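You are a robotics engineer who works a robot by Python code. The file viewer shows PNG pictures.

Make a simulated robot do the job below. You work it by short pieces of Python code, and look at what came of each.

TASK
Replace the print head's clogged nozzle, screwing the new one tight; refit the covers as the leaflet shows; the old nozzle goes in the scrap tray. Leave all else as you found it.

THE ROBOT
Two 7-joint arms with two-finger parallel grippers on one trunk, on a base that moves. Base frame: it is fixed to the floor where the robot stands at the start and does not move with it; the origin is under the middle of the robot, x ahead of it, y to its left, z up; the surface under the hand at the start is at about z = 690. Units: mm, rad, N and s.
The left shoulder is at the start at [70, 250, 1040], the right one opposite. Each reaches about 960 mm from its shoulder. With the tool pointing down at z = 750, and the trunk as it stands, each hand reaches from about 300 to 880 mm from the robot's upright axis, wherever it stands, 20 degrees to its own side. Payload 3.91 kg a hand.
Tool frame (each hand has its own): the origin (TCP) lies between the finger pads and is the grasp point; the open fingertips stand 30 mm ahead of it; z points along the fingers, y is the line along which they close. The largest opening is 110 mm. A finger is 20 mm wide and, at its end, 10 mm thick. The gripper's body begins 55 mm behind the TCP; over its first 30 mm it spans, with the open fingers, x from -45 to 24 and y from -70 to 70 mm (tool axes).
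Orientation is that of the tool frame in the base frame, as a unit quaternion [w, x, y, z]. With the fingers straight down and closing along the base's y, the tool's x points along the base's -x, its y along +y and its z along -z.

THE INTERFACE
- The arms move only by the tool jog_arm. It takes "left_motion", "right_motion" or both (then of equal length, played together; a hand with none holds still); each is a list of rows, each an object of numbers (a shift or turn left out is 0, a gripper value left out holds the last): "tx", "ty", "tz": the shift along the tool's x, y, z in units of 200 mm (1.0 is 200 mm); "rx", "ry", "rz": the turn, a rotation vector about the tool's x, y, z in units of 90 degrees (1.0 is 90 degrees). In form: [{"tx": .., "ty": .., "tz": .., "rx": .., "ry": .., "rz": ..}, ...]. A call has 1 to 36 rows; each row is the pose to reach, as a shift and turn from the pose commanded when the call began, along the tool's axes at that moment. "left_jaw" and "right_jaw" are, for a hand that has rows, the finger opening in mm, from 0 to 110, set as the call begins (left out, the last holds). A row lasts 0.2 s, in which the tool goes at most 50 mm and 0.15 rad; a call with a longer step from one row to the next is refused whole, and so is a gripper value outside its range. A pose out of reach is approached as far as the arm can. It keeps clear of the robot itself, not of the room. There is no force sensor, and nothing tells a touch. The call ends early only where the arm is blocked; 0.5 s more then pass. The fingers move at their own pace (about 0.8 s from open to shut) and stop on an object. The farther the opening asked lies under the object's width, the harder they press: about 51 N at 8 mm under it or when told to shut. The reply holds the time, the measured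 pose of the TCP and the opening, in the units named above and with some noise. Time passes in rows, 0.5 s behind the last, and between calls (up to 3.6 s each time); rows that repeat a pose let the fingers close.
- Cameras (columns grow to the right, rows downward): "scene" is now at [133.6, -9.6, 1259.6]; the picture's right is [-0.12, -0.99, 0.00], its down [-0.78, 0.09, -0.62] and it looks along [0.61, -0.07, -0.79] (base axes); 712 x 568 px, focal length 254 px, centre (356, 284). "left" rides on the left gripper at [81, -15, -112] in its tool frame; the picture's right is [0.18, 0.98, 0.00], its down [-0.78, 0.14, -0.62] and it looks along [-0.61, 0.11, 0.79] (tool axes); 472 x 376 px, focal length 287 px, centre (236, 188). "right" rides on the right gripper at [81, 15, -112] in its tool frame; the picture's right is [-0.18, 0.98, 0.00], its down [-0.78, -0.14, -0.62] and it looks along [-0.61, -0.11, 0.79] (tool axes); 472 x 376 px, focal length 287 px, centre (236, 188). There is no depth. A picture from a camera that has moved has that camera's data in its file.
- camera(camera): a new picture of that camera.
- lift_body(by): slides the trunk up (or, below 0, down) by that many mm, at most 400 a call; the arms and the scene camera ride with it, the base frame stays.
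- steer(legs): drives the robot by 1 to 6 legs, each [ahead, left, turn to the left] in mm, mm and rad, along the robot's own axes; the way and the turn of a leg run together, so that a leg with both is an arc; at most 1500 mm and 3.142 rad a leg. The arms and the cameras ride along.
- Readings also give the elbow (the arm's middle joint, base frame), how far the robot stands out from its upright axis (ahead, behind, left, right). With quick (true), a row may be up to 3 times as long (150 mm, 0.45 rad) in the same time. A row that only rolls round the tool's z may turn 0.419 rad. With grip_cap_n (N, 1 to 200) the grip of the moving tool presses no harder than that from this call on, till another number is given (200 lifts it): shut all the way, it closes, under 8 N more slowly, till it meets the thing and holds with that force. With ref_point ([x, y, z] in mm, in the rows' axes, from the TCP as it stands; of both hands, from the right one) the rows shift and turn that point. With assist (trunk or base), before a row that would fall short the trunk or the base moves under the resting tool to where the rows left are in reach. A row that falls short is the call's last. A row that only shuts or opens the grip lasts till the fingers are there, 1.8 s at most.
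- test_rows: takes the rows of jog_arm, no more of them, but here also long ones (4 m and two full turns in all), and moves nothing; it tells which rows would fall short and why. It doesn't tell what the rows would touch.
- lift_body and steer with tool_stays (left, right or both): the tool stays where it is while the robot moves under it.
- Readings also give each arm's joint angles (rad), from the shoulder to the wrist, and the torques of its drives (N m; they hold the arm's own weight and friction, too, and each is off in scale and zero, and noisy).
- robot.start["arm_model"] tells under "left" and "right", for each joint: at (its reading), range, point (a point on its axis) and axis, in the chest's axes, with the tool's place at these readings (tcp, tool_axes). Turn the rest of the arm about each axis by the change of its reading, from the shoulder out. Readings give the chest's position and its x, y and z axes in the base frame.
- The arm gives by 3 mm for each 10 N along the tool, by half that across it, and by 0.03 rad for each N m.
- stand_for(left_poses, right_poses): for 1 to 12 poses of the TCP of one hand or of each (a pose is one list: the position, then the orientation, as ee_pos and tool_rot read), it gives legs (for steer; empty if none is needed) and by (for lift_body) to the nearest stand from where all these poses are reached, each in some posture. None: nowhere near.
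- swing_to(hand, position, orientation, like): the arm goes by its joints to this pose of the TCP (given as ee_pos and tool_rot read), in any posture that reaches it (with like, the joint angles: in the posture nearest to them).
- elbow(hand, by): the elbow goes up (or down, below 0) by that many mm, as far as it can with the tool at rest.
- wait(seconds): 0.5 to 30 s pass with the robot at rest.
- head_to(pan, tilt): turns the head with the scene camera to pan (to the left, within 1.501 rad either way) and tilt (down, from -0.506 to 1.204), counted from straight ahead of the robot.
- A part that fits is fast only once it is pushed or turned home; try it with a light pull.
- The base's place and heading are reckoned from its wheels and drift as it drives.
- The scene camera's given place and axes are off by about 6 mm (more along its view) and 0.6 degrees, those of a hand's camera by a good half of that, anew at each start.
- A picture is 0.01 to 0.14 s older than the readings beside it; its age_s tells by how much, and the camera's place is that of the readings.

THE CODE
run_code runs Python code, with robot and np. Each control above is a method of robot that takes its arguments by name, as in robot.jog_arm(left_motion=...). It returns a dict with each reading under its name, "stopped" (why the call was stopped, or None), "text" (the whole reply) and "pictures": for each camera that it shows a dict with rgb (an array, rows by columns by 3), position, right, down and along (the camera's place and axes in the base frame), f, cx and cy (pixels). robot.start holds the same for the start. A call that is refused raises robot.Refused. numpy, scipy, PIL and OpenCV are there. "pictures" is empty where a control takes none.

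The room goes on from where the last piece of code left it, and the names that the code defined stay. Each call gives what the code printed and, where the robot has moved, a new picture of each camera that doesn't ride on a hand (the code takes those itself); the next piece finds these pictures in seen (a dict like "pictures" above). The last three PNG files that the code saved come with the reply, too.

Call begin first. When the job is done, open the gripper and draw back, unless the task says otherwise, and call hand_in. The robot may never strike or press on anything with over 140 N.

Request:
begin()

```text
The code runs in /workdir/runs/start0.
t: 0.0
left_ee_pos: [522.6, 130.6, 949.3]
left_tool_rot: [-0.001, 0.0, 1.0, -0.001]
left_width: 110.0
left_joint angles: [1.381, 0.564, -1.056, 1.92, 1.552, -2.012, 1.311]
left_joint torques: [21.57, 0.27, 9.74, -0.87, -0.14, 0.08, -0.02]
left_elbow: [413.2, 447.3, 984.9]
right_ee_pos: [459.1, -205.5, 991.7]
right_tool_rot: [-0.001, 0.0, 1.0, -0.001]
right_width: 110.0
right_joint angles: [1.473, 0.798, -1.025, 2.122, -1.372, 2.011, -1.792]
right_joint torques: [21.93, 1.89, 7.79, -1.17, 0.24, 0.3, 0.12]
right_elbow: [357.6, -526.3, 1025.2]
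trunk travel left (down, up): [-475.0, 465.0]
robot x, y, heading: [2.3, 1.2, 0.001]
stands out: [571.0, 290.0, 530.0, 606.0]
chest position: [3.2, -0.7, 1039.4]
chest axes: [[1.0, 0.0, -0.0039], [0.0, 1.0, 0.0003], [0.0039, -0.0003, 1.0]]
head pan, tilt: [-0.117, 0.901]
at 0 s; pictures: scene
```

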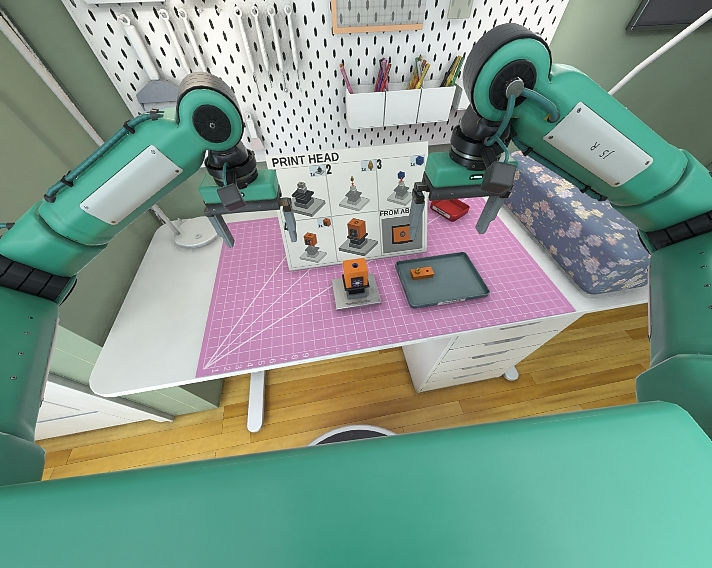

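```python
from PIL import Image
import numpy as np, json
print(robot.start.keys())
print(robot.start['text'])
print(robot.start['arm_model'])
def save(p,name,scale=1,box=None):
    im=Image.fromarray(np.asarray(p['rgb']).astype(np.uint8))
    if box: im=im.crop(box)
    if scale!=1: im=im.resize((int(im.width*scale),int(im.height*scale)),Image.LANCZOS)
    im.save(name)
s=robot.camera(camera='scene')['pictures']['scene']
save(s,'s.png',4,(250,130,510,330))
l=robot.camera(camera='left')['pictures']['left']; save(l,'l.png',2)
r=robot.camera(camera='right')['pictures']['right']; save(r,'r.png',2)
for p in (s,l,r): print({k:v for k,v in p.items() if k!='rgb'})
```

```text
dict_keys(['stopped', 'text', 't', 'left_ee_pos', 'left_tool_rot', 'left_width', 'left_joint angles', 'left_joint torques', 'left_elbow', 'right_ee_pos', 'right_tool_rot', 'right_width', 'right_joint angles', 'right_joint torques', 'right_elbow', 'trunk travel left (down, up)', 'robot x, y, heading', 'stands out', 'chest position', 'chest axes', 'head pan, tilt', 'pictures', 'arm_model'])
t: 0.0
left_ee_pos: [522.6, 130.6, 949.3]
left_tool_rot: [-0.001, 0.0, 1.0, -0.001]
left_width: 110.0
left_joint angles: [1.381, 0.564, -1.056, 1.92, 1.552, -2.012, 1.311]
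left_joint torques: [21.57, 0.27, 9.74, -0.87, -0.14, 0.08, -0.02]
left_elbow: [413.2, 447.3, 984.9]
right_ee_pos: [459.1, -205.5, 991.7]
right_tool_rot: [-0.001, 0.0, 1.0, -0.001]
right_width: 110.0
right_joint angles: [1.473, 0.798, -1.025, 2.122, -1.372, 2.011, -1.792]
right_joint torques: [21.93, 1.89, 7.79, -1.17, 0.24, 0.3, 0.12]
right_elbow: [357.6, -526.3, 1025.2]
trunk travel left (down, up): [-475.0, 465.0]
robot x, y, heading: [2.3, 1.2, 0.001]
stands out: [571.0, 290.0, 530.0, 606.0]
chest position: [3.2, -0.7, 1039.4]
chest axes: [[1.0, 0.0, -0.0039], [0.0, 1.0, 0.0003], [0.0039, -0.0003, 1.0]]
head pan, tilt: [-0.117, 0.901]
{'left': {'at': [1.38108, 0.56409, -1.05523, 1.92073, 1.5523, -2.01167, 1.31022], 'range': [[-1.15192, 2.96706], [-0.40143, 2.56563], [-2.56563, 2.56563], [0.03491, 2.51327], [-2.86234, 2.86234], [-2.00713, 2.00713], [-3.00197, 3.00197]], 'point': [[65.9, 174.7, 0.5], [65.9, 250.3, 0.5], [165.6, 314.5, -18.2], [409.1, 449.5, -54.0], [455.7, 351.1, -3.5], [513.7, 131.2, 104.3], [514.1, 131.2, 49.3]], 'axis': [[0.0, -1.0, 0.0003], [0.1847, 0.0003, 0.9828], [-0.8305, -0.5347, 0.1562], [0.0984, -0.4169, -0.9036], [-0.2303, 0.8738, -0.4283], [-0.9661, -0.2579, -0.0066], [-0.0068, -0.0001, 1.0]], 'slides': [False, False, False, False, False, False, False], 'tcp': [515.0, 131.2, -85.7], 'tool_axes': [[-1.0, -0.0003, -0.0068], [-0.0003, 1.0, 0.0001], [0.0068, 0.0001, -1.0]]}, 'right': {'at': [1.47271, 0.79744, -1.02364, 2.12215, -1.372, 2.01027, -1.7921], 'range': [[-1.15192, 2.96706], [-0.40143, 2.56563], [-2.56563, 2.56563], [0.03491, 2.51327], [-2.86234, 2.86234], [-2.00713, 2.00713], [-3.00197, 3.00197]], 'point': [[65.9, -174.1, 0.7], [65.9, -249.7, 0.7], [149.4, -335.5, -7.2], [357.2, -524.0, -16.3], [399.1, -425.4, 37.9], [448.4, -203.2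, 145.2], [448.8, -203.2, 90.2]], 'axis': [[0.0, -1.0, 0.0003], [-0.094, -0.0003, -0.9956], [0.6954, -0.7157, -0.0654], [-0.2904, -0.3631, 0.8853], [0.1957, 0.8831, 0.4264], [-0.9756, 0.2195, -0.0069], [0.0069, -0.0006, -1.0]], 'slides': [False, False, False, False, False, False, False], 'tcp': [449.7, -203.3, -44.8], 'tool_axes': [[-1.0, 0.0, -0.0069], [0.0, 1.0, -0.0006], [0.0069, -0.0006, -1.0]]}}
{'position': array([ 133.6,   -9.6, 1259.6]), 'right': array([-1.161e-01, -9.932e-01,  1.000e-04]), 'down': array([-0.7804,  0.0912, -0.6186]), 'along': array([ 0.6144, -0.0719, -0.7857]), 'f': 254.2, 'cx': 356.0, 'cy': 284.0, 'age_s': 0.033}
{'position': array([ 441.2,  116.4, 1060.6]), 'right': array([-0.1782,  0.984 ,  0.001 ]), 'down': array([0.7759, 0.1398, 0.6152]), 'along': array([ 0.6052,  0.1104, -0.7883]), 'f': 287.1, 'cx': 236.0, 'cy': 188.0, 'age_s': 0.04}
{'position': array([ 377.2, -189.5, 1102.9]), 'right': array([1.757e-01, 9.845e-01, 1.000e-04]), 'down': array([ 0.7773, -0.1387,  0.6137]), 'along': array([ 0.6041, -0.1077, -0.7896]), 'f': 287.1, 'cx': 236.0, 'cy': 188.0, 'age_s': 0.032}
at 0 s; pictures: s.png, l.png, r.png
```

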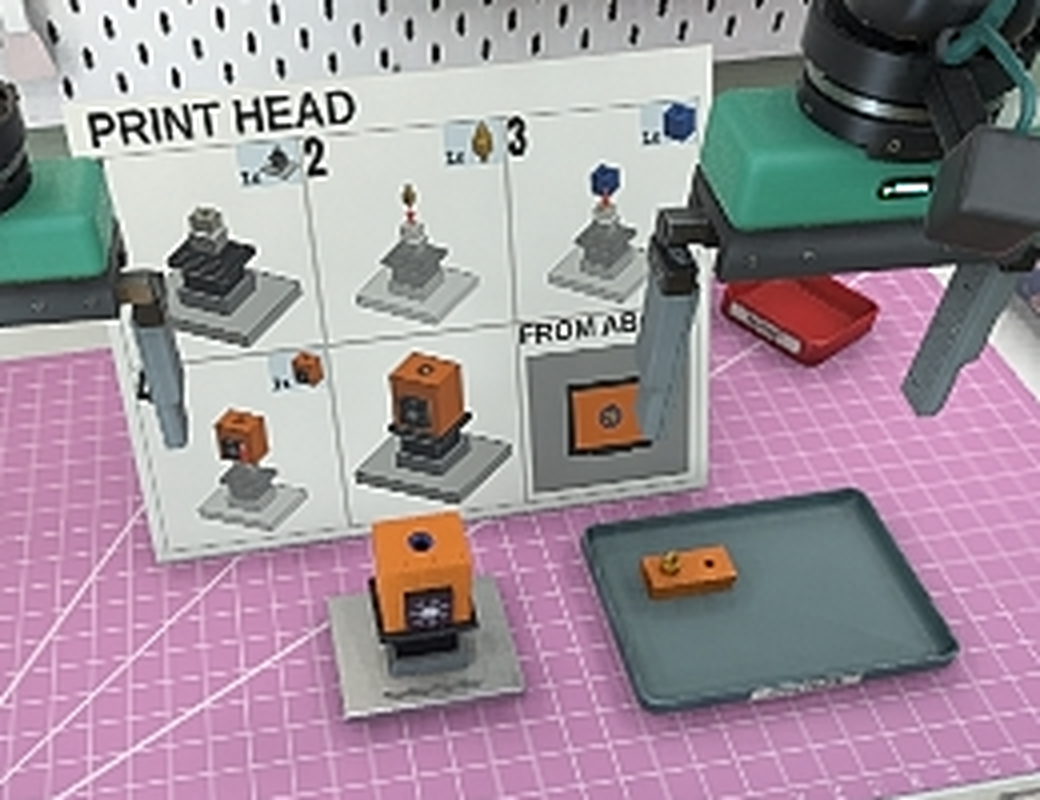

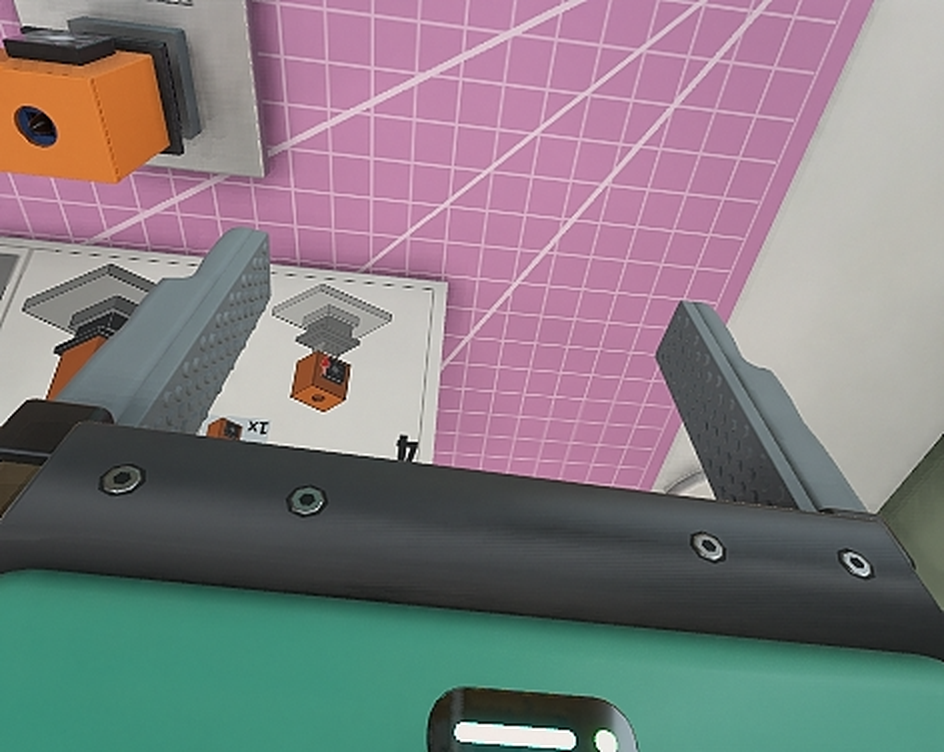

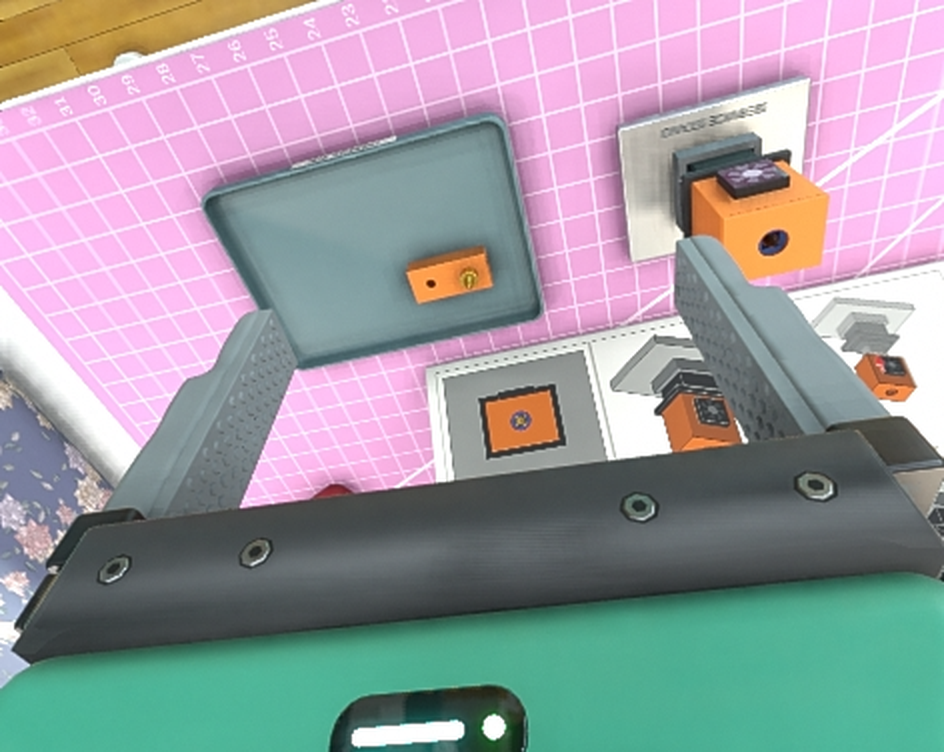

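```python
from scipy.spatial.transform import Rotation as Rot
def q2R(q): return Rot.from_quat([q[1],q[2],q[3],q[0]]).as_matrix()
def R2q(R):
    x,y,z,w=Rot.from_matrix(R).as_quat(); return [w,x,y,z]
def ray(p,u,v):
    d=np.array(p['along'])+(u-p['cx'])/p['f']*np.array(p['right'])+(v-p['cy'])/p['f']*np.array(p['down'])
    return np.array(p['position']),d/np.linalg.norm(d)
def onz(p,u,v,z):
    o,d=ray(p,u,v); return o+d*(z-o[2])/d[2]
def tri(obs):
    A=np.zeros((3,3));b=np.zeros(3)
    for p,u,v in obs:
        o,d=ray(p,u,v);M=np.eye(3)-np.outer(d,d);A+=M;b+=M@o
    X=np.linalg.solve(A,b)
    return X,[float(np.linalg.norm(np.cross(X-ray(p,u,v)[0],ray(p,u,v)[1]))) for p,u,v in obs]
def proj(p,X):
    d=np.array(X)-np.array(p['position']);z=d@np.array(p['along'])
    return np.array([p['cx']+p['f']*(d@np.array(p['right']))/z,p['cy']+p['f']*(d@np.array(p['down']))/z])
np.set_printoptions(precision=2,suppress=True)
S=lambda u,v:(s,250+u/4,130+v/4)
L=lambda u,v:(l,u/2,v/2)
Rr=lambda u,v:(r,u/2,v/2)
print('hole',tri([S(421,541),L(37,124),Rr(773,242)]))
print('leaf BL',tri([S(160,561),L(447,281)]))
print('leaf BR',tri([S(706,487),Rr(427,367)]))
print('nozzle',tri([S(670,562),Rr(468,279)]))
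print('hole2',tri([S(709,564),Rr(430,284)]))
print('plate FR',tri([S(523,690),Rr(617,127)]))
print('plate FL',tri([S(346,715),Rr(810,77)]))
print('plate BL',tri([S(328,598),L(266,177)]))
print('tray c',tri([S(583,528),Rr(541,317)]),tri([S(645,710),Rr(505,114)]),tri([S(958,655),Rr(203,197)]),tri([S(860,489),Rr(300,368)]))
print('red',onz(*S(800,320),700))
```

```text
hole (array([538.37, -52.17, 810.27]), [4.084878916679912, 3.820820274771951, 0.8634415461041576])
leaf BL (array([640.3 , 129.53, 700.66]), [5.6220762617150415, 5.622076261715069])
leaf BR (array([ 640.73, -274.62,  735.59]), [2.2360359901594373, 2.236035990159403])
nozzle (array([ 567.03, -227.2 ,  741.26]), [1.2811429464566784, 1.2811429464566118])
hole2 (array([ 570.34, -256.63,  732.2 ]), [2.1176660410516894, 2.1176660410517454])
plate FR (array([ 491.5 , -115.7 ,  715.39]), [0.006381815153500639, 0.006381815153509277])
plate FL (array([482.03,  -1.47, 720.34]), [0.4794987360715732, 0.4794987360716467])
plate BL (array([587.14,   8.56, 704.34]), [5.100606403862564, 5.10060640386263])
tray c (array([ 614.5 , -179.17,  730.37]), [0.9640554254201747, 0.9640554254202364]) (array([ 468.61, -187.31,  717.27]), [3.032249562936067, 3.0322495629359945]) (array([ 485.68, -400.69,  716.83]), [4.272584775294076, 4.272584775294097]) (array([ 609.05, -368.23,  755.02]), [5.567211323921995, 5.567211323921983])
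red [ 871.61 -439.96  700.  ]
at 0 s; pictures: none, as the robot has not moved
```

```python
for z in (690,700,710):
    bl=onz(*S(160,561),z);br=onz(*S(706,487),z);print(z,bl,br,np.linalg.norm(bl-br))
for z in (850,880,910,940):
    bl=onz(*S(64,103),z);br=onz(*S(711,45),z);print(z,bl,br,np.linalg.norm(bl-br))
last=robot.start
def rd(res):
    global last
    last=res
    return res
def pose(h,res=None):
    res=res or last
    return np.array(res[h+'_ee_pos'],float),q2R(res[h+'_tool_rot'])
cmd={h:pose(h) for h in ('left','right')}
RD=np.diag([-1.,1,-1])
def Rz(a): return Rot.from_euler('z',a,degrees=True).as_matrix()
def Ry(a): return Rot.from_euler('y',a,degrees=True).as_matrix()
def Rx(a): return Rot.from_euler('x',a,degrees=True).as_matrix()
def mkrow(p0,R0,p,R):
    t=R0.T@(p-p0)/200; rv=Rot.from_matrix(R0.T@R).as_rotvec()/(np.pi/2)
    return dict(tx=float(t[0]),ty=float(t[1]),tz=float(t[2]),rx=float(rv[0]),ry=float(rv[1]),rz=float(rv[2]))
def path(h,p,R,step=30,ast=0.12,hold=1):
    p0,R0=cmd[h]
    p=p0 if p is None else np.array(p,float); R=R0 if R is None else R
    rv=Rot.from_matrix(R0.T@R).as_rotvec()
    n=max(1,int(np.ceil(max(np.linalg.norm(p-p0)/step,np.linalg.norm(rv)/ast))))
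    P=[(p0+(p-p0)*i/n,R0@Rot.from_rotvec(rv*i/n).as_matrix()) for i in range(1,n+1)]
    return P+[P[-1]]*hold
def show(h,res=None):
    res=res or last
    p,R=pose(h,res); e=Rot.from_matrix(R@cmd[h][1].T).as_rotvec()
    print(h,'pos',p,'err',p-cmd[h][0],'rerr(mrad)',e*1000,'w',res[h+'_width'],'stop',res['stopped'],'\n   q',res[h+'_joint angles'],'tau',res[h+'_joint torques'])
def play(h,P,jaw=None,quiet=False,**kw):
    res=None
    while P:
        chunk,P=P[:36],P[36:]
        p0,R0=cmd[h]
        a={h+'_motion':[mkrow(p0,R0,p,R) for p,R in chunk]}
        if jaw is not None: a[h+'_jaw']=float(jaw)
        res=rd(robot.jog_arm(**a,**kw))
        cmd[h]=chunk[-1]
        if res['stopped']:
            print('STOPPED',res['text']); cmd[h]=pose(h); break
    if not quiet: show(h)
    return res
def go(h,p=None,R=None,jaw=None,step=30,ast=0.12,hold=1,quiet=False,**kw):
    return play(h,path(h,p,R,step,ast,hold),jaw,quiet,**kw)
def test(h,plist):
    p0,R0=cmd[h]
    return robot.test_rows(**{h+'_motion':[mkrow(p0,R0,np.array(p,float),R) for p,R in plist]})['text']
def cam(c):
    res=robot.camera(camera=c); return res['pictures'][c]
print(test('right',[([470,-170,1000],Ry(-45)@RD)]))
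print(test('left',[([470,30,1000],Ry(-45)@RD)]))
print(Ry(-45)@RD)
```

```text
690 [653.6  127.48 690.  ] [ 682.27 -298.69  690.  ] 427.13556537695075
700 [644.47 125.07 700.  ] [ 672.64 -293.62  700.  ] 419.63669660277674
710 [635.34 122.67 710.  ] [ 663.01 -288.54  710.  ] 412.1378278286027
850 [1040.98  192.53  850.  ] [1086.72 -386.65  850.  ] 580.9806465697696
880 [974.52 177.73 880.  ] [1016.91 -359.03  880.  ] 538.4283531198353
910 [908.06 162.92 910.  ] [ 947.1  -331.41  910.  ] 495.876059669901
940 [841.6  148.12 940.  ] [ 877.3 -303.8  940. ] 453.32376621996667
every row is in reach
every row is in reach
[[-0.71  0.    0.71]
 [ 0.    1.    0.  ]
 [-0.71  0.   -0.71]]
at 0 s; pictures: scene
```

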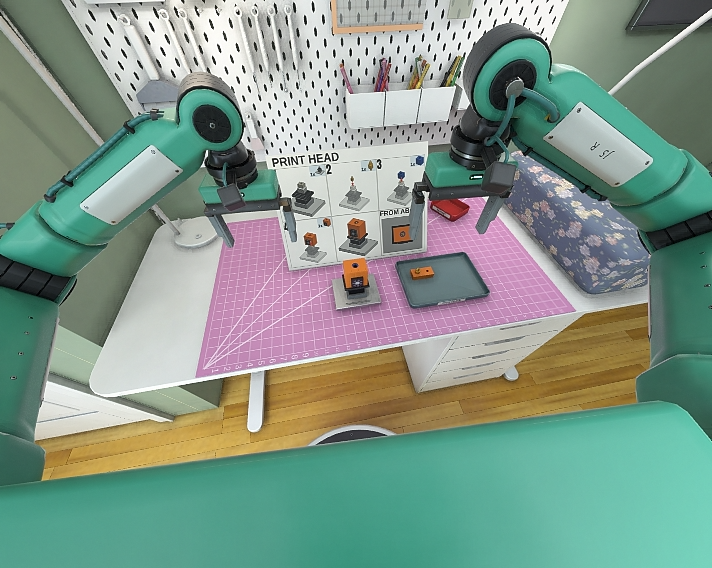

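```python
go('right',[600,-170,960],Ry(-45)@RD)
r1=cam('right')
def save180(p,name,scale=2,box=None):
    im=Image.fromarray(np.asarray(p['rgb']).astype(np.uint8))
    if box: im=im.crop(box)
    im=im.resize((int(im.width*scale),int(im.height*scale)),Image.LANCZOS).rotate(180); im.save(name)
save180(r1,'r.png',2.5)
```

```text
right pos [ 597.6 -169.4  960.4] err [-2.4  0.6  0.4] rerr(mrad) [ 4.46  1.36 -0.32] w 110.0 stop None 
   q [1.566, 0.796, -1.375, 2.15, -2.238, 1.538, -1.831] tau [22.62, 1.24, 9.05, -0.05, -0.56, 0.12, 0.09]
at 2 s; pictures: scene, r.png
```

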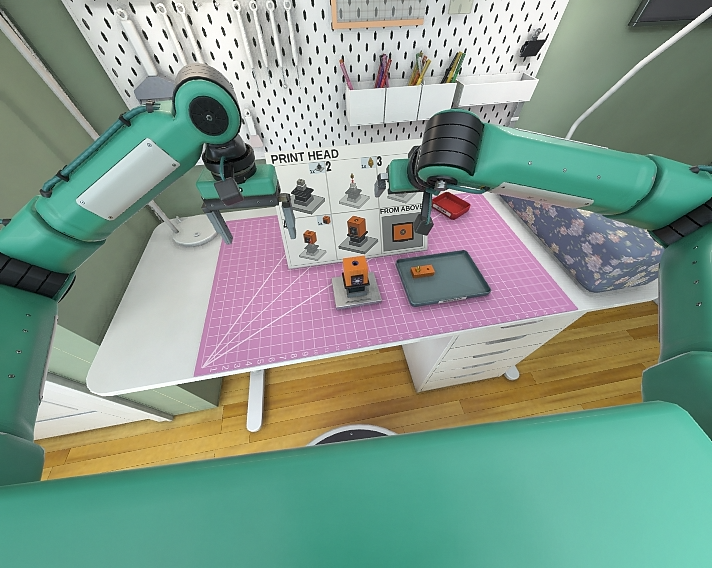

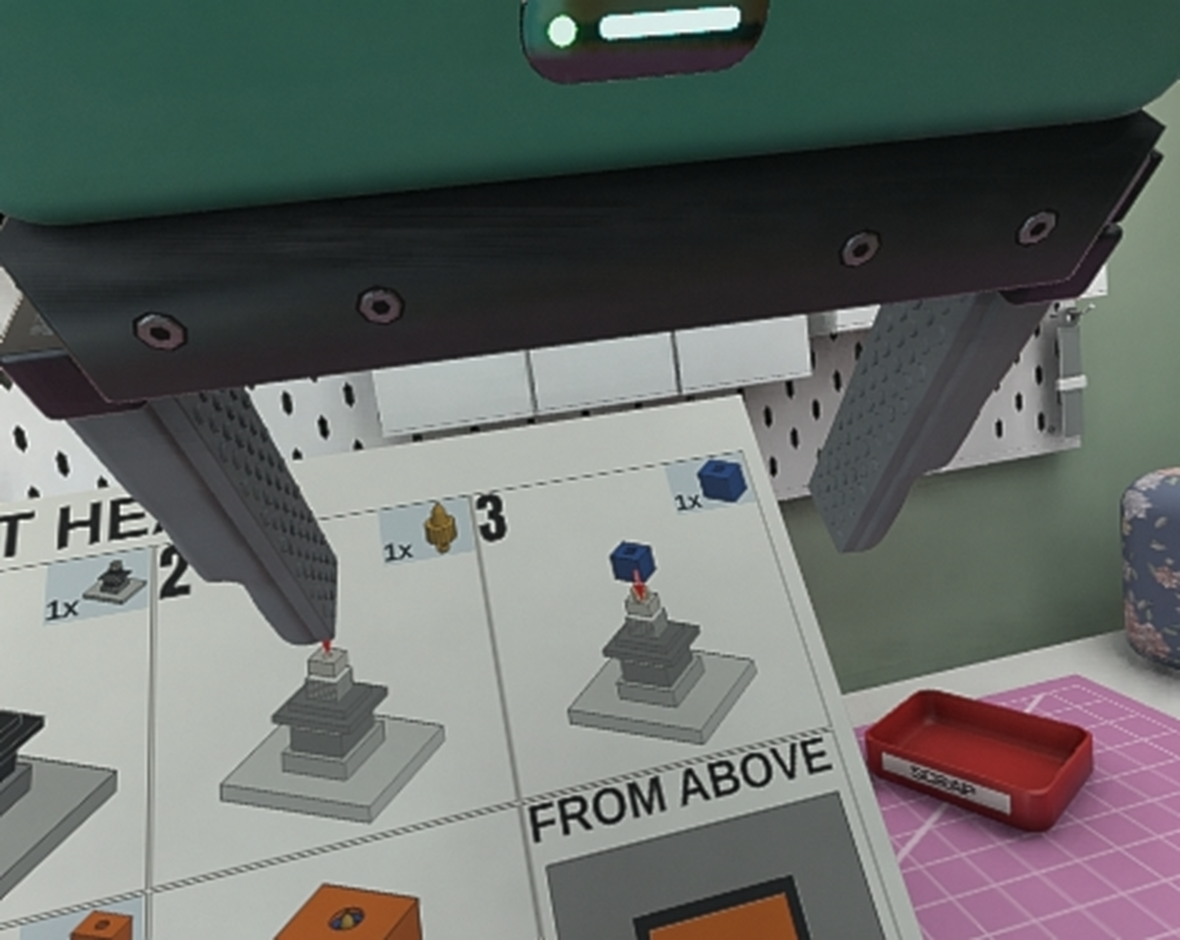

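```python
go('left',[480,300,980],None)
go('right',[640,-170,920],Ry(-35)@RD)
r2=cam('right'); save180(r2,'a.png',2.5)
go('right',[640,-20,920],Ry(-35)@RD)
r3=cam('right'); save180(r3,'b.png',2.5)
go('right',[660,0,975],Ry(-42)@RD)
r4=cam('right'); save180(r4,'c.png',2.5)
```

```text
left pos [477.6 297.4 981.6] err [-2.4 -2.6  1.6] rerr(mrad) [0. 0. 0.] w 110.0 stop None 
   q [1.662, 1.066, -1.281, 2.061, 1.789, -1.873, 1.035] tau [17.33, -1.28, 9.19, -2.33, -0.07, -0.02, 0.03]
right pos [ 637.9 -167.1  920.7] err [-2.1  2.9  0.7] rerr(mrad) [-1.91 -0.39 -0.6 ] w 110.0 stop None 
   q [1.52, 0.737, -1.389, 1.955, -2.124, 1.496, -1.948] tau [24.83, 1.72, 10.05, 0.56, -0.54, 0.0, 0.12]
right pos [636.2 -17.7 920.6] err [-3.8  2.3  0.6] rerr(mrad) [-0.6  -0.39  1.91] w 110.0 stop None 
   q [1.548, 0.377, -1.429, 1.799, -2.171, 1.597, -1.77] tau [27.97, 0.86, 10.39, 0.07, -0.33, 0.06, 0.04]
right pos [657.5   2.6 974.4] err [-2.5  2.6 -0.6] rerr(mrad) [-1.87 -1.6  -0.72] w 110.0 stop None 
   q [1.625, 0.323, -1.419, 1.744, -2.22, 1.593, -1.778] tau [27.72, 1.19, 11.16, -0.12, -0.46, 0.07, 0.09]
at 9 s; pictures: scene, a.png, b.png, c.png
```

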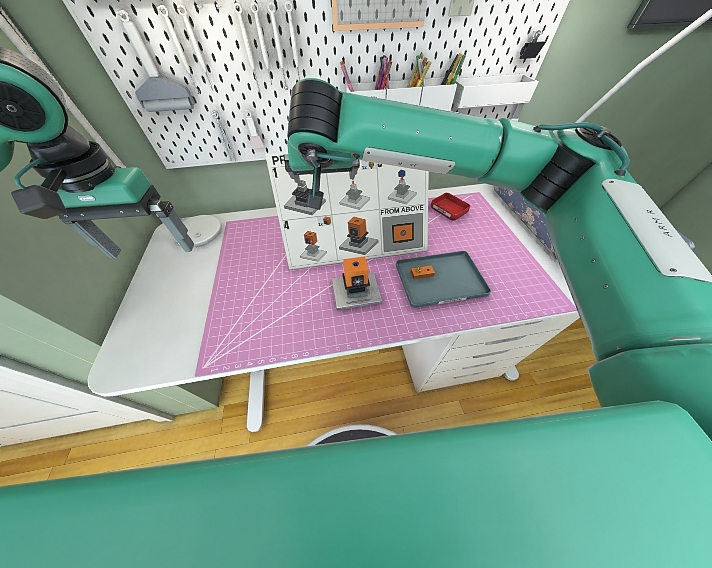

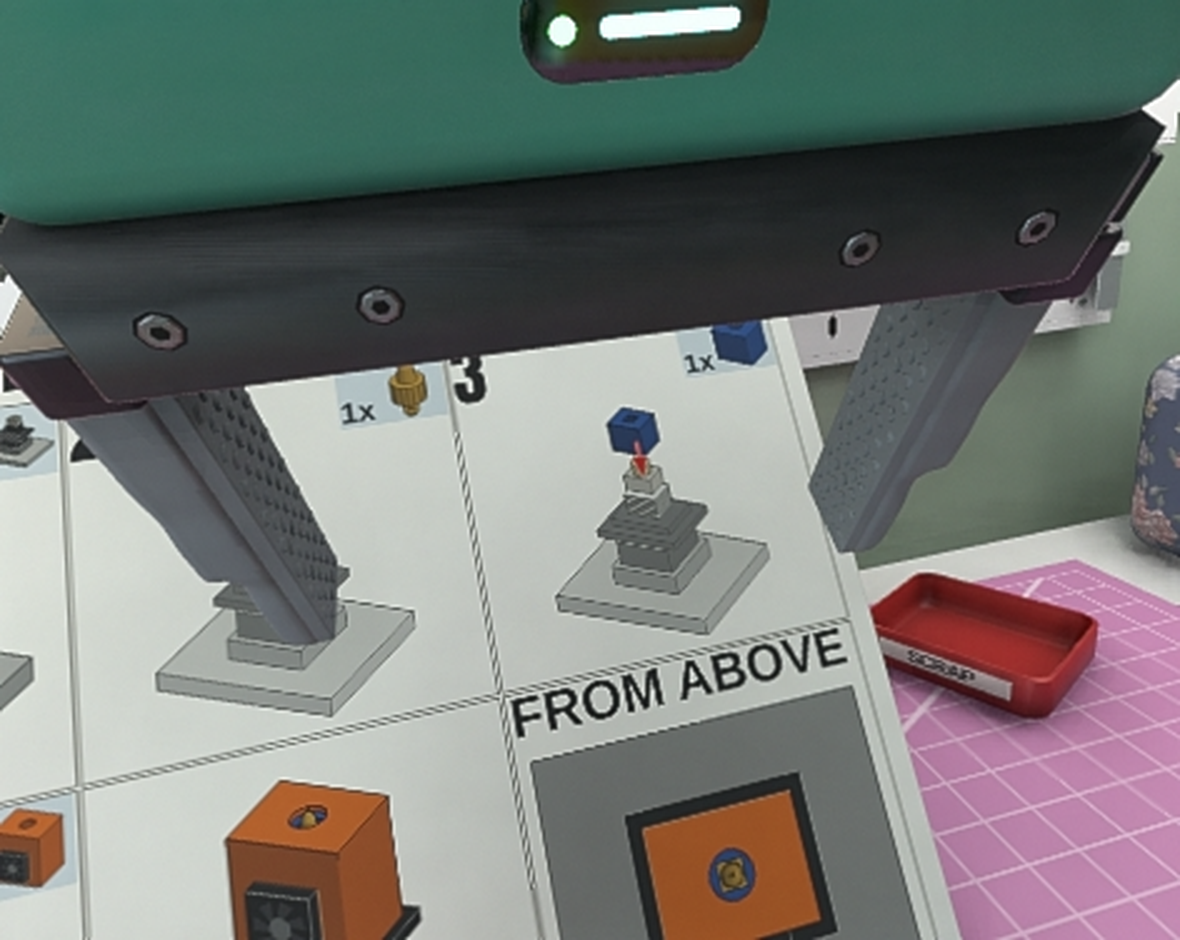

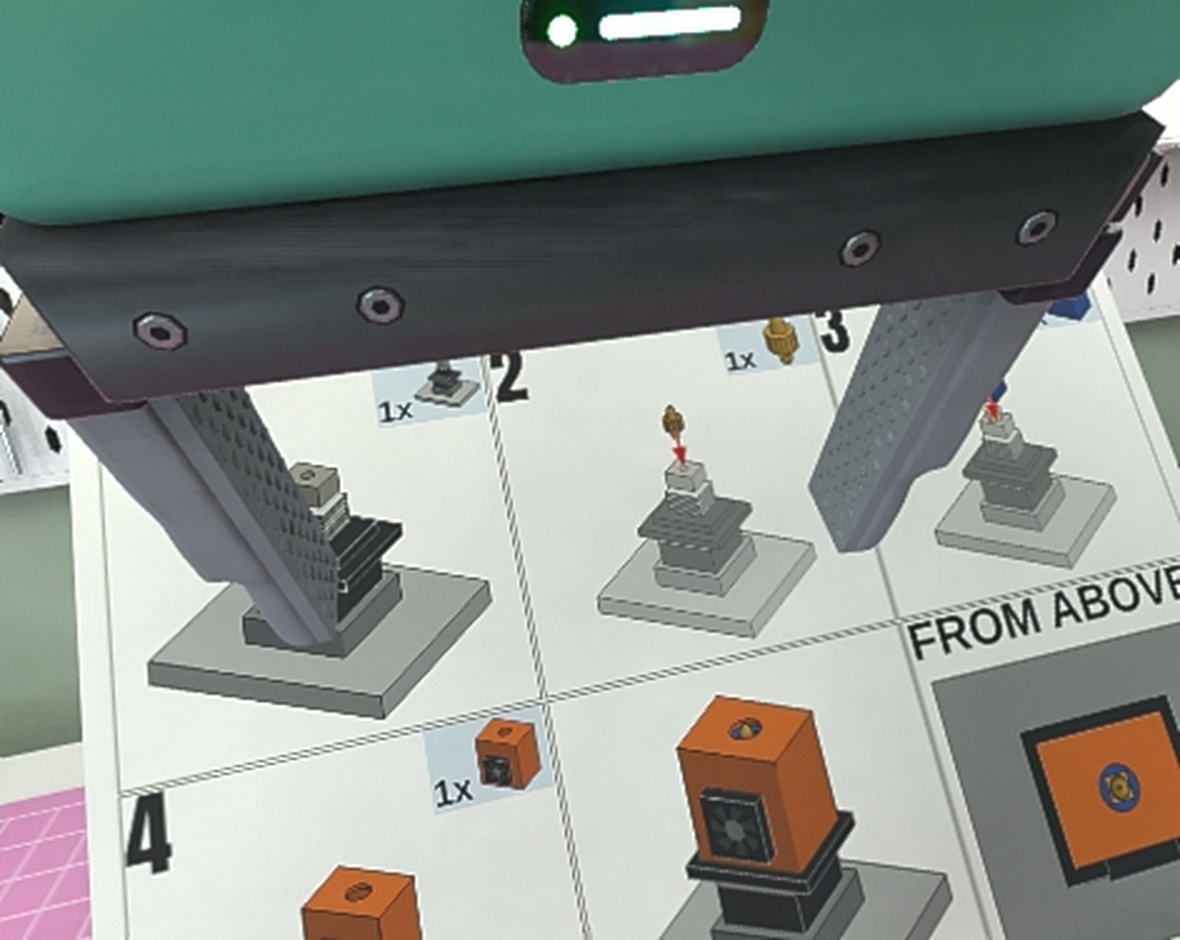

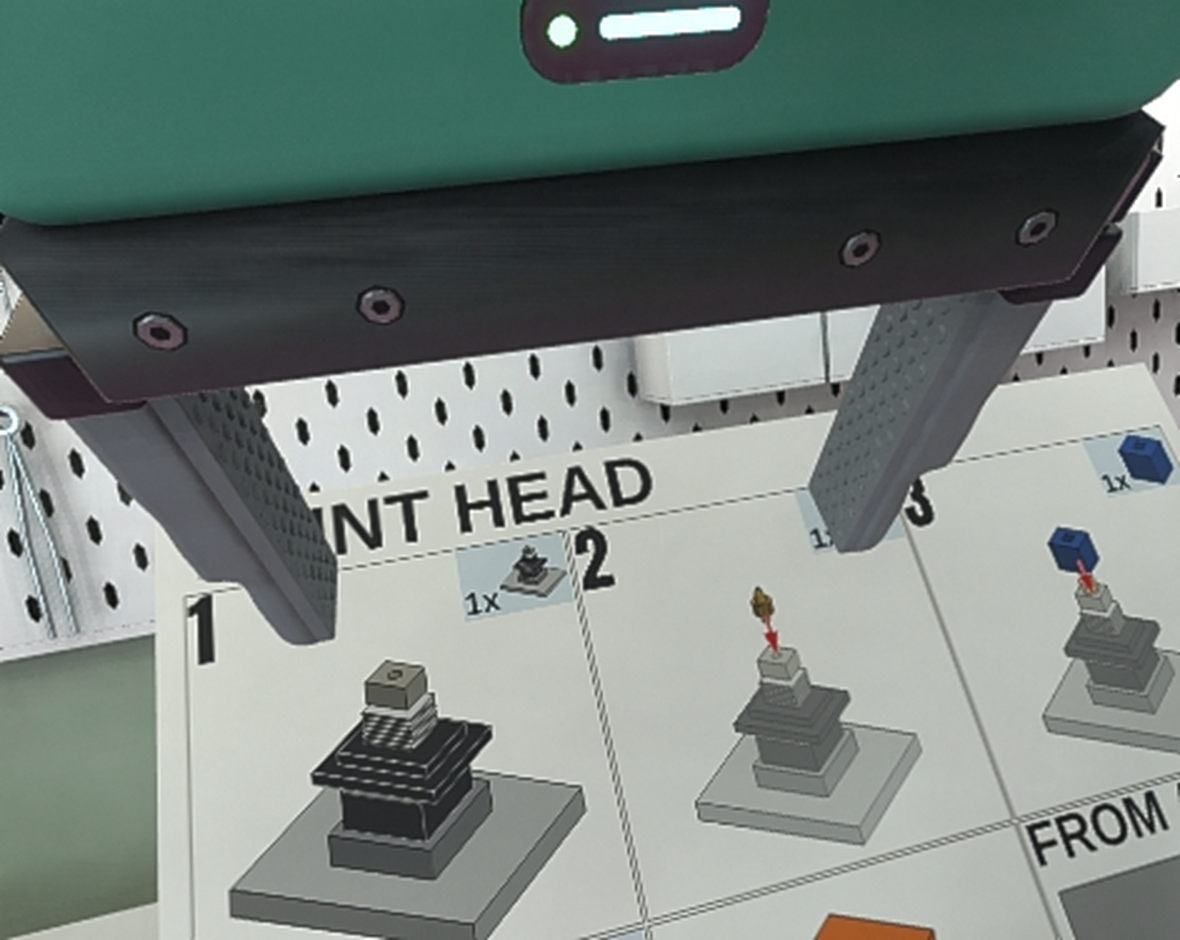

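```python
go('right',[640,-20,900],Ry(-12)@RD)
r5=cam('right'); save180(r5,'a.png',2.5)
go('right',[640,-190,900],Ry(-12)@RD)
r6=cam('right'); save180(r6,'b.png',2.5)
go('right',[560,-60,910],RD)
r7=cam('right'); save180(r7,'c.png',2.5)
```

```text
right pos [636.5 -16.8 901.5] err [-3.5  3.2  1.5] rerr(mrad) [3.98 1.15 0.42] w 110.0 stop None 
   q [1.52, 0.318, -1.365, 1.566, -1.82, 1.684, -1.93] tau [29.65, 0.48, 9.75, 1.01, -0.13, 0.27, 0.18]
right pos [ 637.6 -187.9  899.1] err [-2.4  2.1 -0.9] rerr(mrad) [ 5.97 -1.05  0.63] w 110.0 stop None 
   q [1.473, 0.689, -1.309, 1.735, -1.794, 1.663, -2.136] tau [27.16, 1.86, 9.86, 0.77, -0.12, 0.29, 0.1]
right pos [558.  -57.8 911.9] err [-2.   2.2  1.9] rerr(mrad) [ 2.  2. -0.] w 110.0 stop None 
   q [1.527, 0.443, -1.358, 1.754, -1.576, 1.766, -1.834] tau [26.95, 1.4, 10.57, 0.74, 0.26, 0.16, 0.05]
at 14 s; pictures: scene, a.png, b.png, c.png
```

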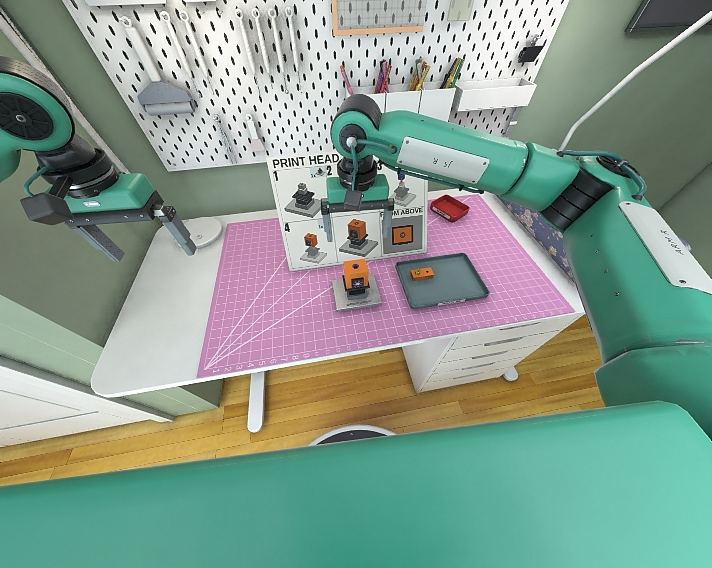

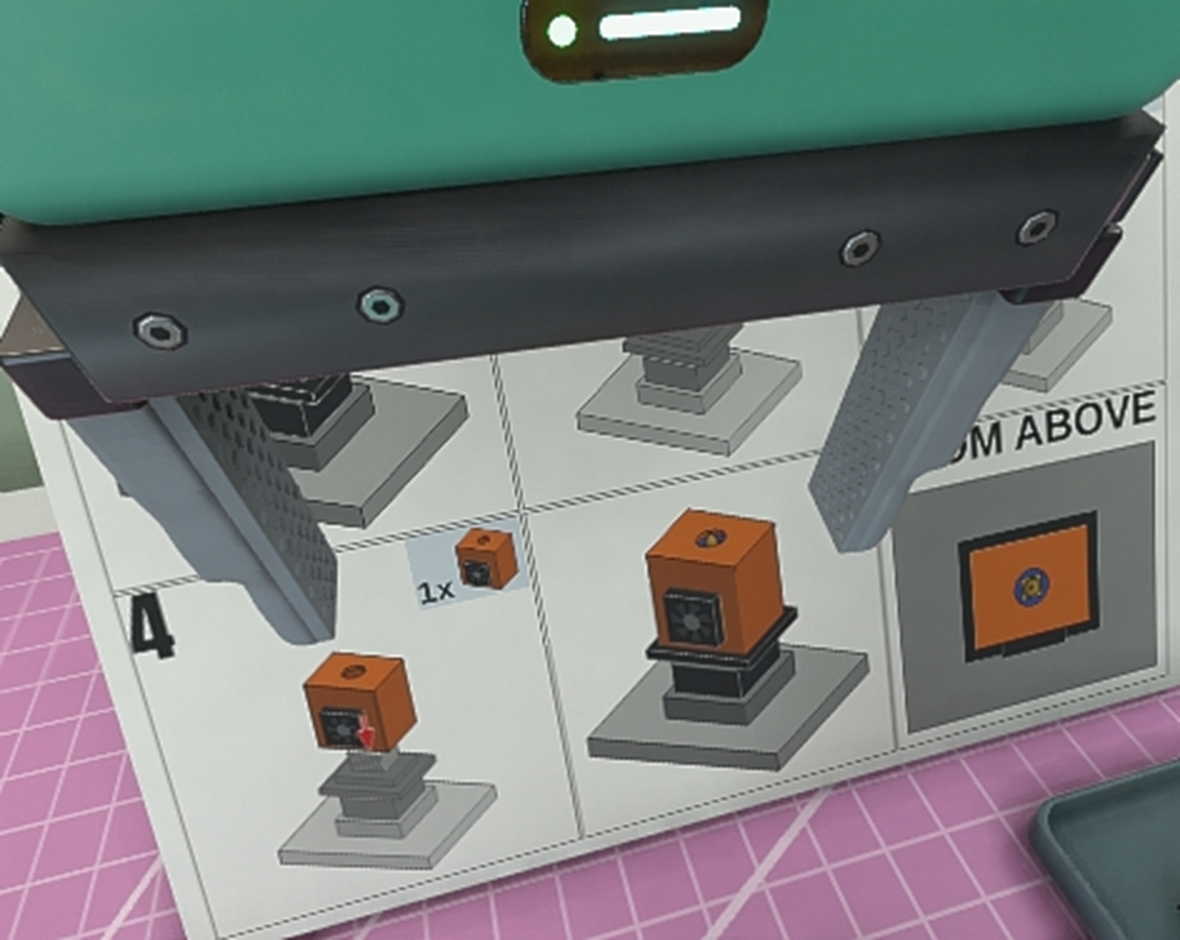

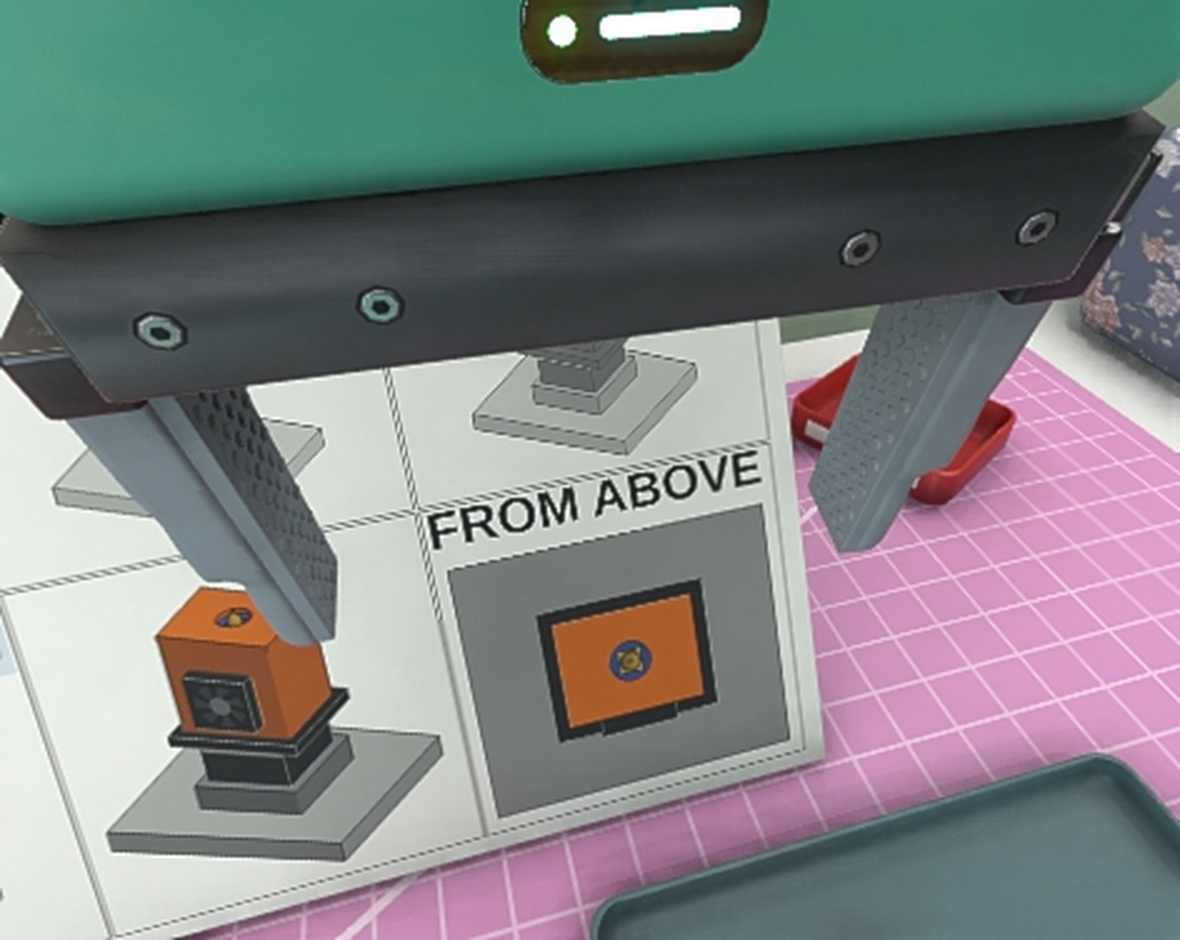

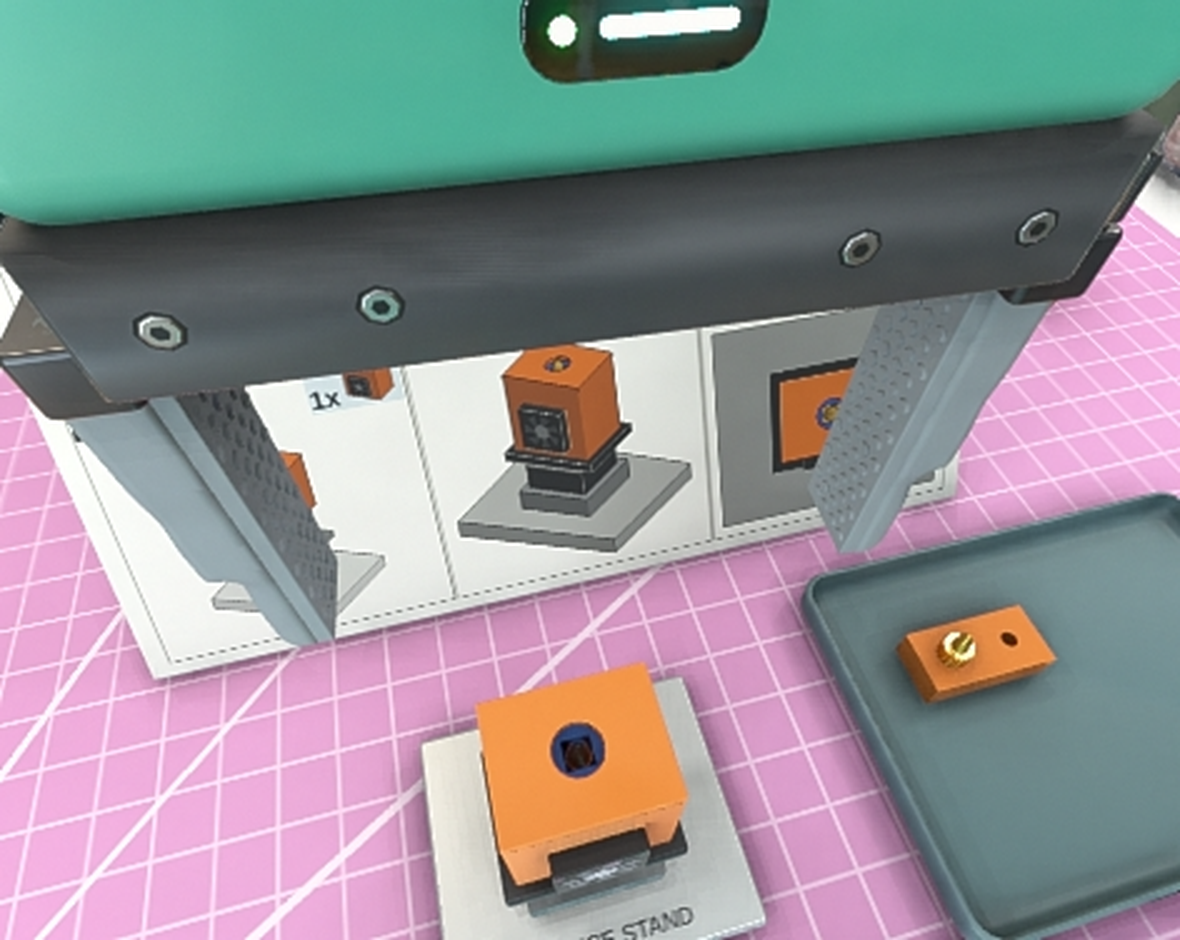

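```python
res=robot.camera(camera='right'); print(res['text']); print(res.keys())
PP=[];QQ=[];CC=[]
for i in range(10):
    res=rd(robot.wait(seconds=0.5)); p,R=pose('right'); PP.append(p); QQ.append(Rot.from_matrix(R@RD.T).as_rotvec()*1000)
    c=cam('right')
    print(p,QQ[-1],c['position'],res['right_joint angles'],res['robot x, y, heading'],res['chest position'])
print(np.mean(PP,0),np.std(PP,0),np.mean(QQ,0),np.std(QQ,0))
```

```text
taken
dict_keys(['stopped', 'text', 'taken', 'pictures'])
[558.2 -57.6 911.9] [4. 4. 0.] [ 478.5  -43.5 1024.4] [1.527, 0.443, -1.358, 1.754, -1.576, 1.765, -1.834] [2.3, 1.2, 0.001] [3.7, 1.3, 1042.2]
[558.2 -57.7 911.8] [4. 4. 0.] [ 478.5  -43.5 1024.3] [1.527, 0.443, -1.358, 1.754, -1.576, 1.765, -1.834] [2.3, 1.2, 0.001] [3.7, 1.4, 1042.2]
[558.2 -57.7 911.8] [4. 4. 0.] [ 478.5  -43.5 1024.4] [1.527, 0.443, -1.358, 1.754, -1.576, 1.765, -1.834] [2.3, 1.2, 0.001] [3.7, 1.4, 1042.2]
[558.2 -57.7 911.8] [4. 4. 0.] [ 478.5  -43.5 1024.4] [1.527, 0.443, -1.358, 1.754, -1.576, 1.765, -1.834] [2.3, 1.2, 0.001] [3.7, 1.4, 1042.2]
[558.2 -57.7 911.8] [4. 4. 0.] [ 478.5  -43.5 1024.4] [1.527, 0.443, -1.358, 1.754, -1.576, 1.765, -1.834] [2.3, 1.2, 0.001] [3.7, 1.4, 1042.2]
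[558.2 -57.7 911.8] [4. 4. 0.] [ 478.5  -43.5 1024.4] [1.527, 0.443, -1.358, 1.754, -1.576, 1.765, -1.834] [2.3, 1.2, 0.001] [3.7, 1.4, 1042.2]
[558.2 -57.7 911.8] [4. 4. 0.] [ 478.5  -43.5 1024.4] [1.527, 0.443, -1.358, 1.754, -1.576, 1.765, -1.834] [2.3, 1.2, 0.001] [3.7, 1.4, 1042.2]
[558.2 -57.7 911.8] [4. 4. 0.] [ 478.5  -43.5 1024.4] [1.527, 0.443, -1.358, 1.754, -1.576, 1.765, -1.834] [2.3, 1.2, 0.001] [3.7, 1.4, 1042.2]
[558.2 -57.7 911.8] [4. 4. 0.] [ 478.5  -43.5 1024.4] [1.527, 0.443, -1.358, 1.754, -1.576, 1.765, -1.834] [2.3, 1.2, 0.001] [3.7, 1.4, 1042.2]
[558.2 -57.7 911.8] [4. 4. 0.] [ 478.5  -43.5 1024.4] [1.527, 0.443, -1.358, 1.754, -1.576, 1.765, -1.834] [2.3, 1.2, 0.001] [3.7, 1.4, 1042.2]
[558.2  -57.69 911.81] [0.   0.03 0.03] [4. 4. 0.] [0. 0. 0.]
at 19 s; pictures: scene
```

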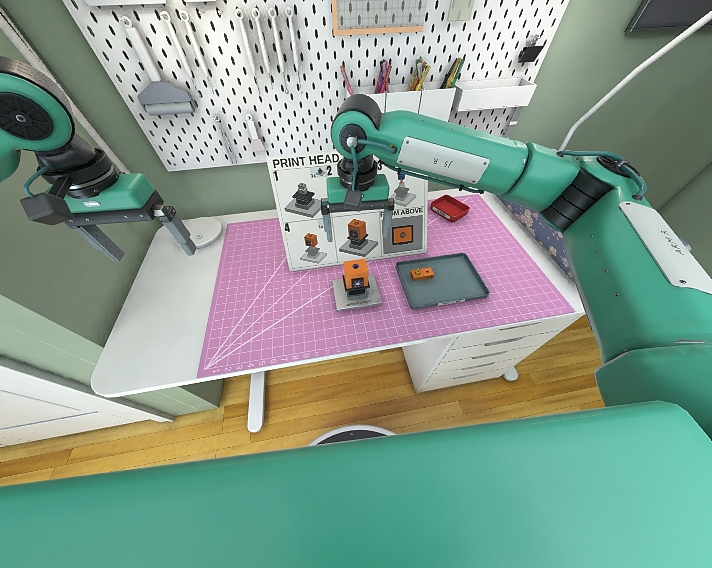

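```python
cmd['right']=(cmd['right'][0]+np.array([-2.3,2.3,0.5]),cmd['right'][1])
views=[]
def snap(h,tag=None,store=True):
    res=rd(robot.wait(seconds=0.5))
    p=cam(h); p=dict(p); p['tcp'],p['R']=pose(h); p['tag']=tag; p['hand']=h; p['w']=res[h+'_width']
    if store: views.append(p)
    return p
for yaw in (-50,0,60,120,180):
    print(yaw,test('right',[([538,-52,880],Rz(yaw/2)@RD),([538,-52,880],Rz(yaw)@RD)]))
for yaw in (-120,-180):
    print(yaw,test('right',[([538,-52,880],Rz(yaw/2)@RD),([538,-52,880],Rz(yaw)@RD)]))
go('right',[538,-52,880],RD)
v=snap('right','y0'); save180(v,'a.png',2.5)
go('right',[538,-52,880],Rz(30)@RD)
v=snap('right','y30'); save180(v,'b.png',2.5)
```

```text
-50 every row is in reach
0 every row is in reach
60 every row is in reach
120 right hand would fall short: row 2 (row 2: joint 7 at its end (1 is at the shoulder); short by 0.0 mm and 0.873 rad; another posture of the arm reaches the last pose; with assist the robot looks for a place from which the rows are in reach)
180 right hand would fall short: row 1, 2 (row 1: joint 7 at its end (1 is at the shoulder); short by 9.0 mm and 0.349 rad; another posture of the arm reaches the last pose; with assist the robot looks for a place from which the rows are in reach)
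-120 every row is in reach
-180 every row is in reach
right pos [538.4 -51.9 879.3] err [ 0.4  0.1 -0.7] rerr(mrad) [ 4.  2. -0.] w 110.0 stop None 
   q [1.48, 0.452, -1.386, 1.82, -1.616, 1.728, -1.782] tau [26.58, 2.24, 10.04, 1.07, 0.09, 0.17, 0.05]
right pos [537.4 -51.9 880.4] err [-0.6  0.1  0.4] rerr(mrad) [-1.93 -0.52  4.69] w 110.0 stop None 
   q [1.487, 0.45, -1.393, 1.82, -1.613, 1.726, -2.311] tau [27.19, 1.71, 10.19, 1.05, 0.13, 0.29, 0.18]
at 23 s; pictures: scene, a.png, b.png
```

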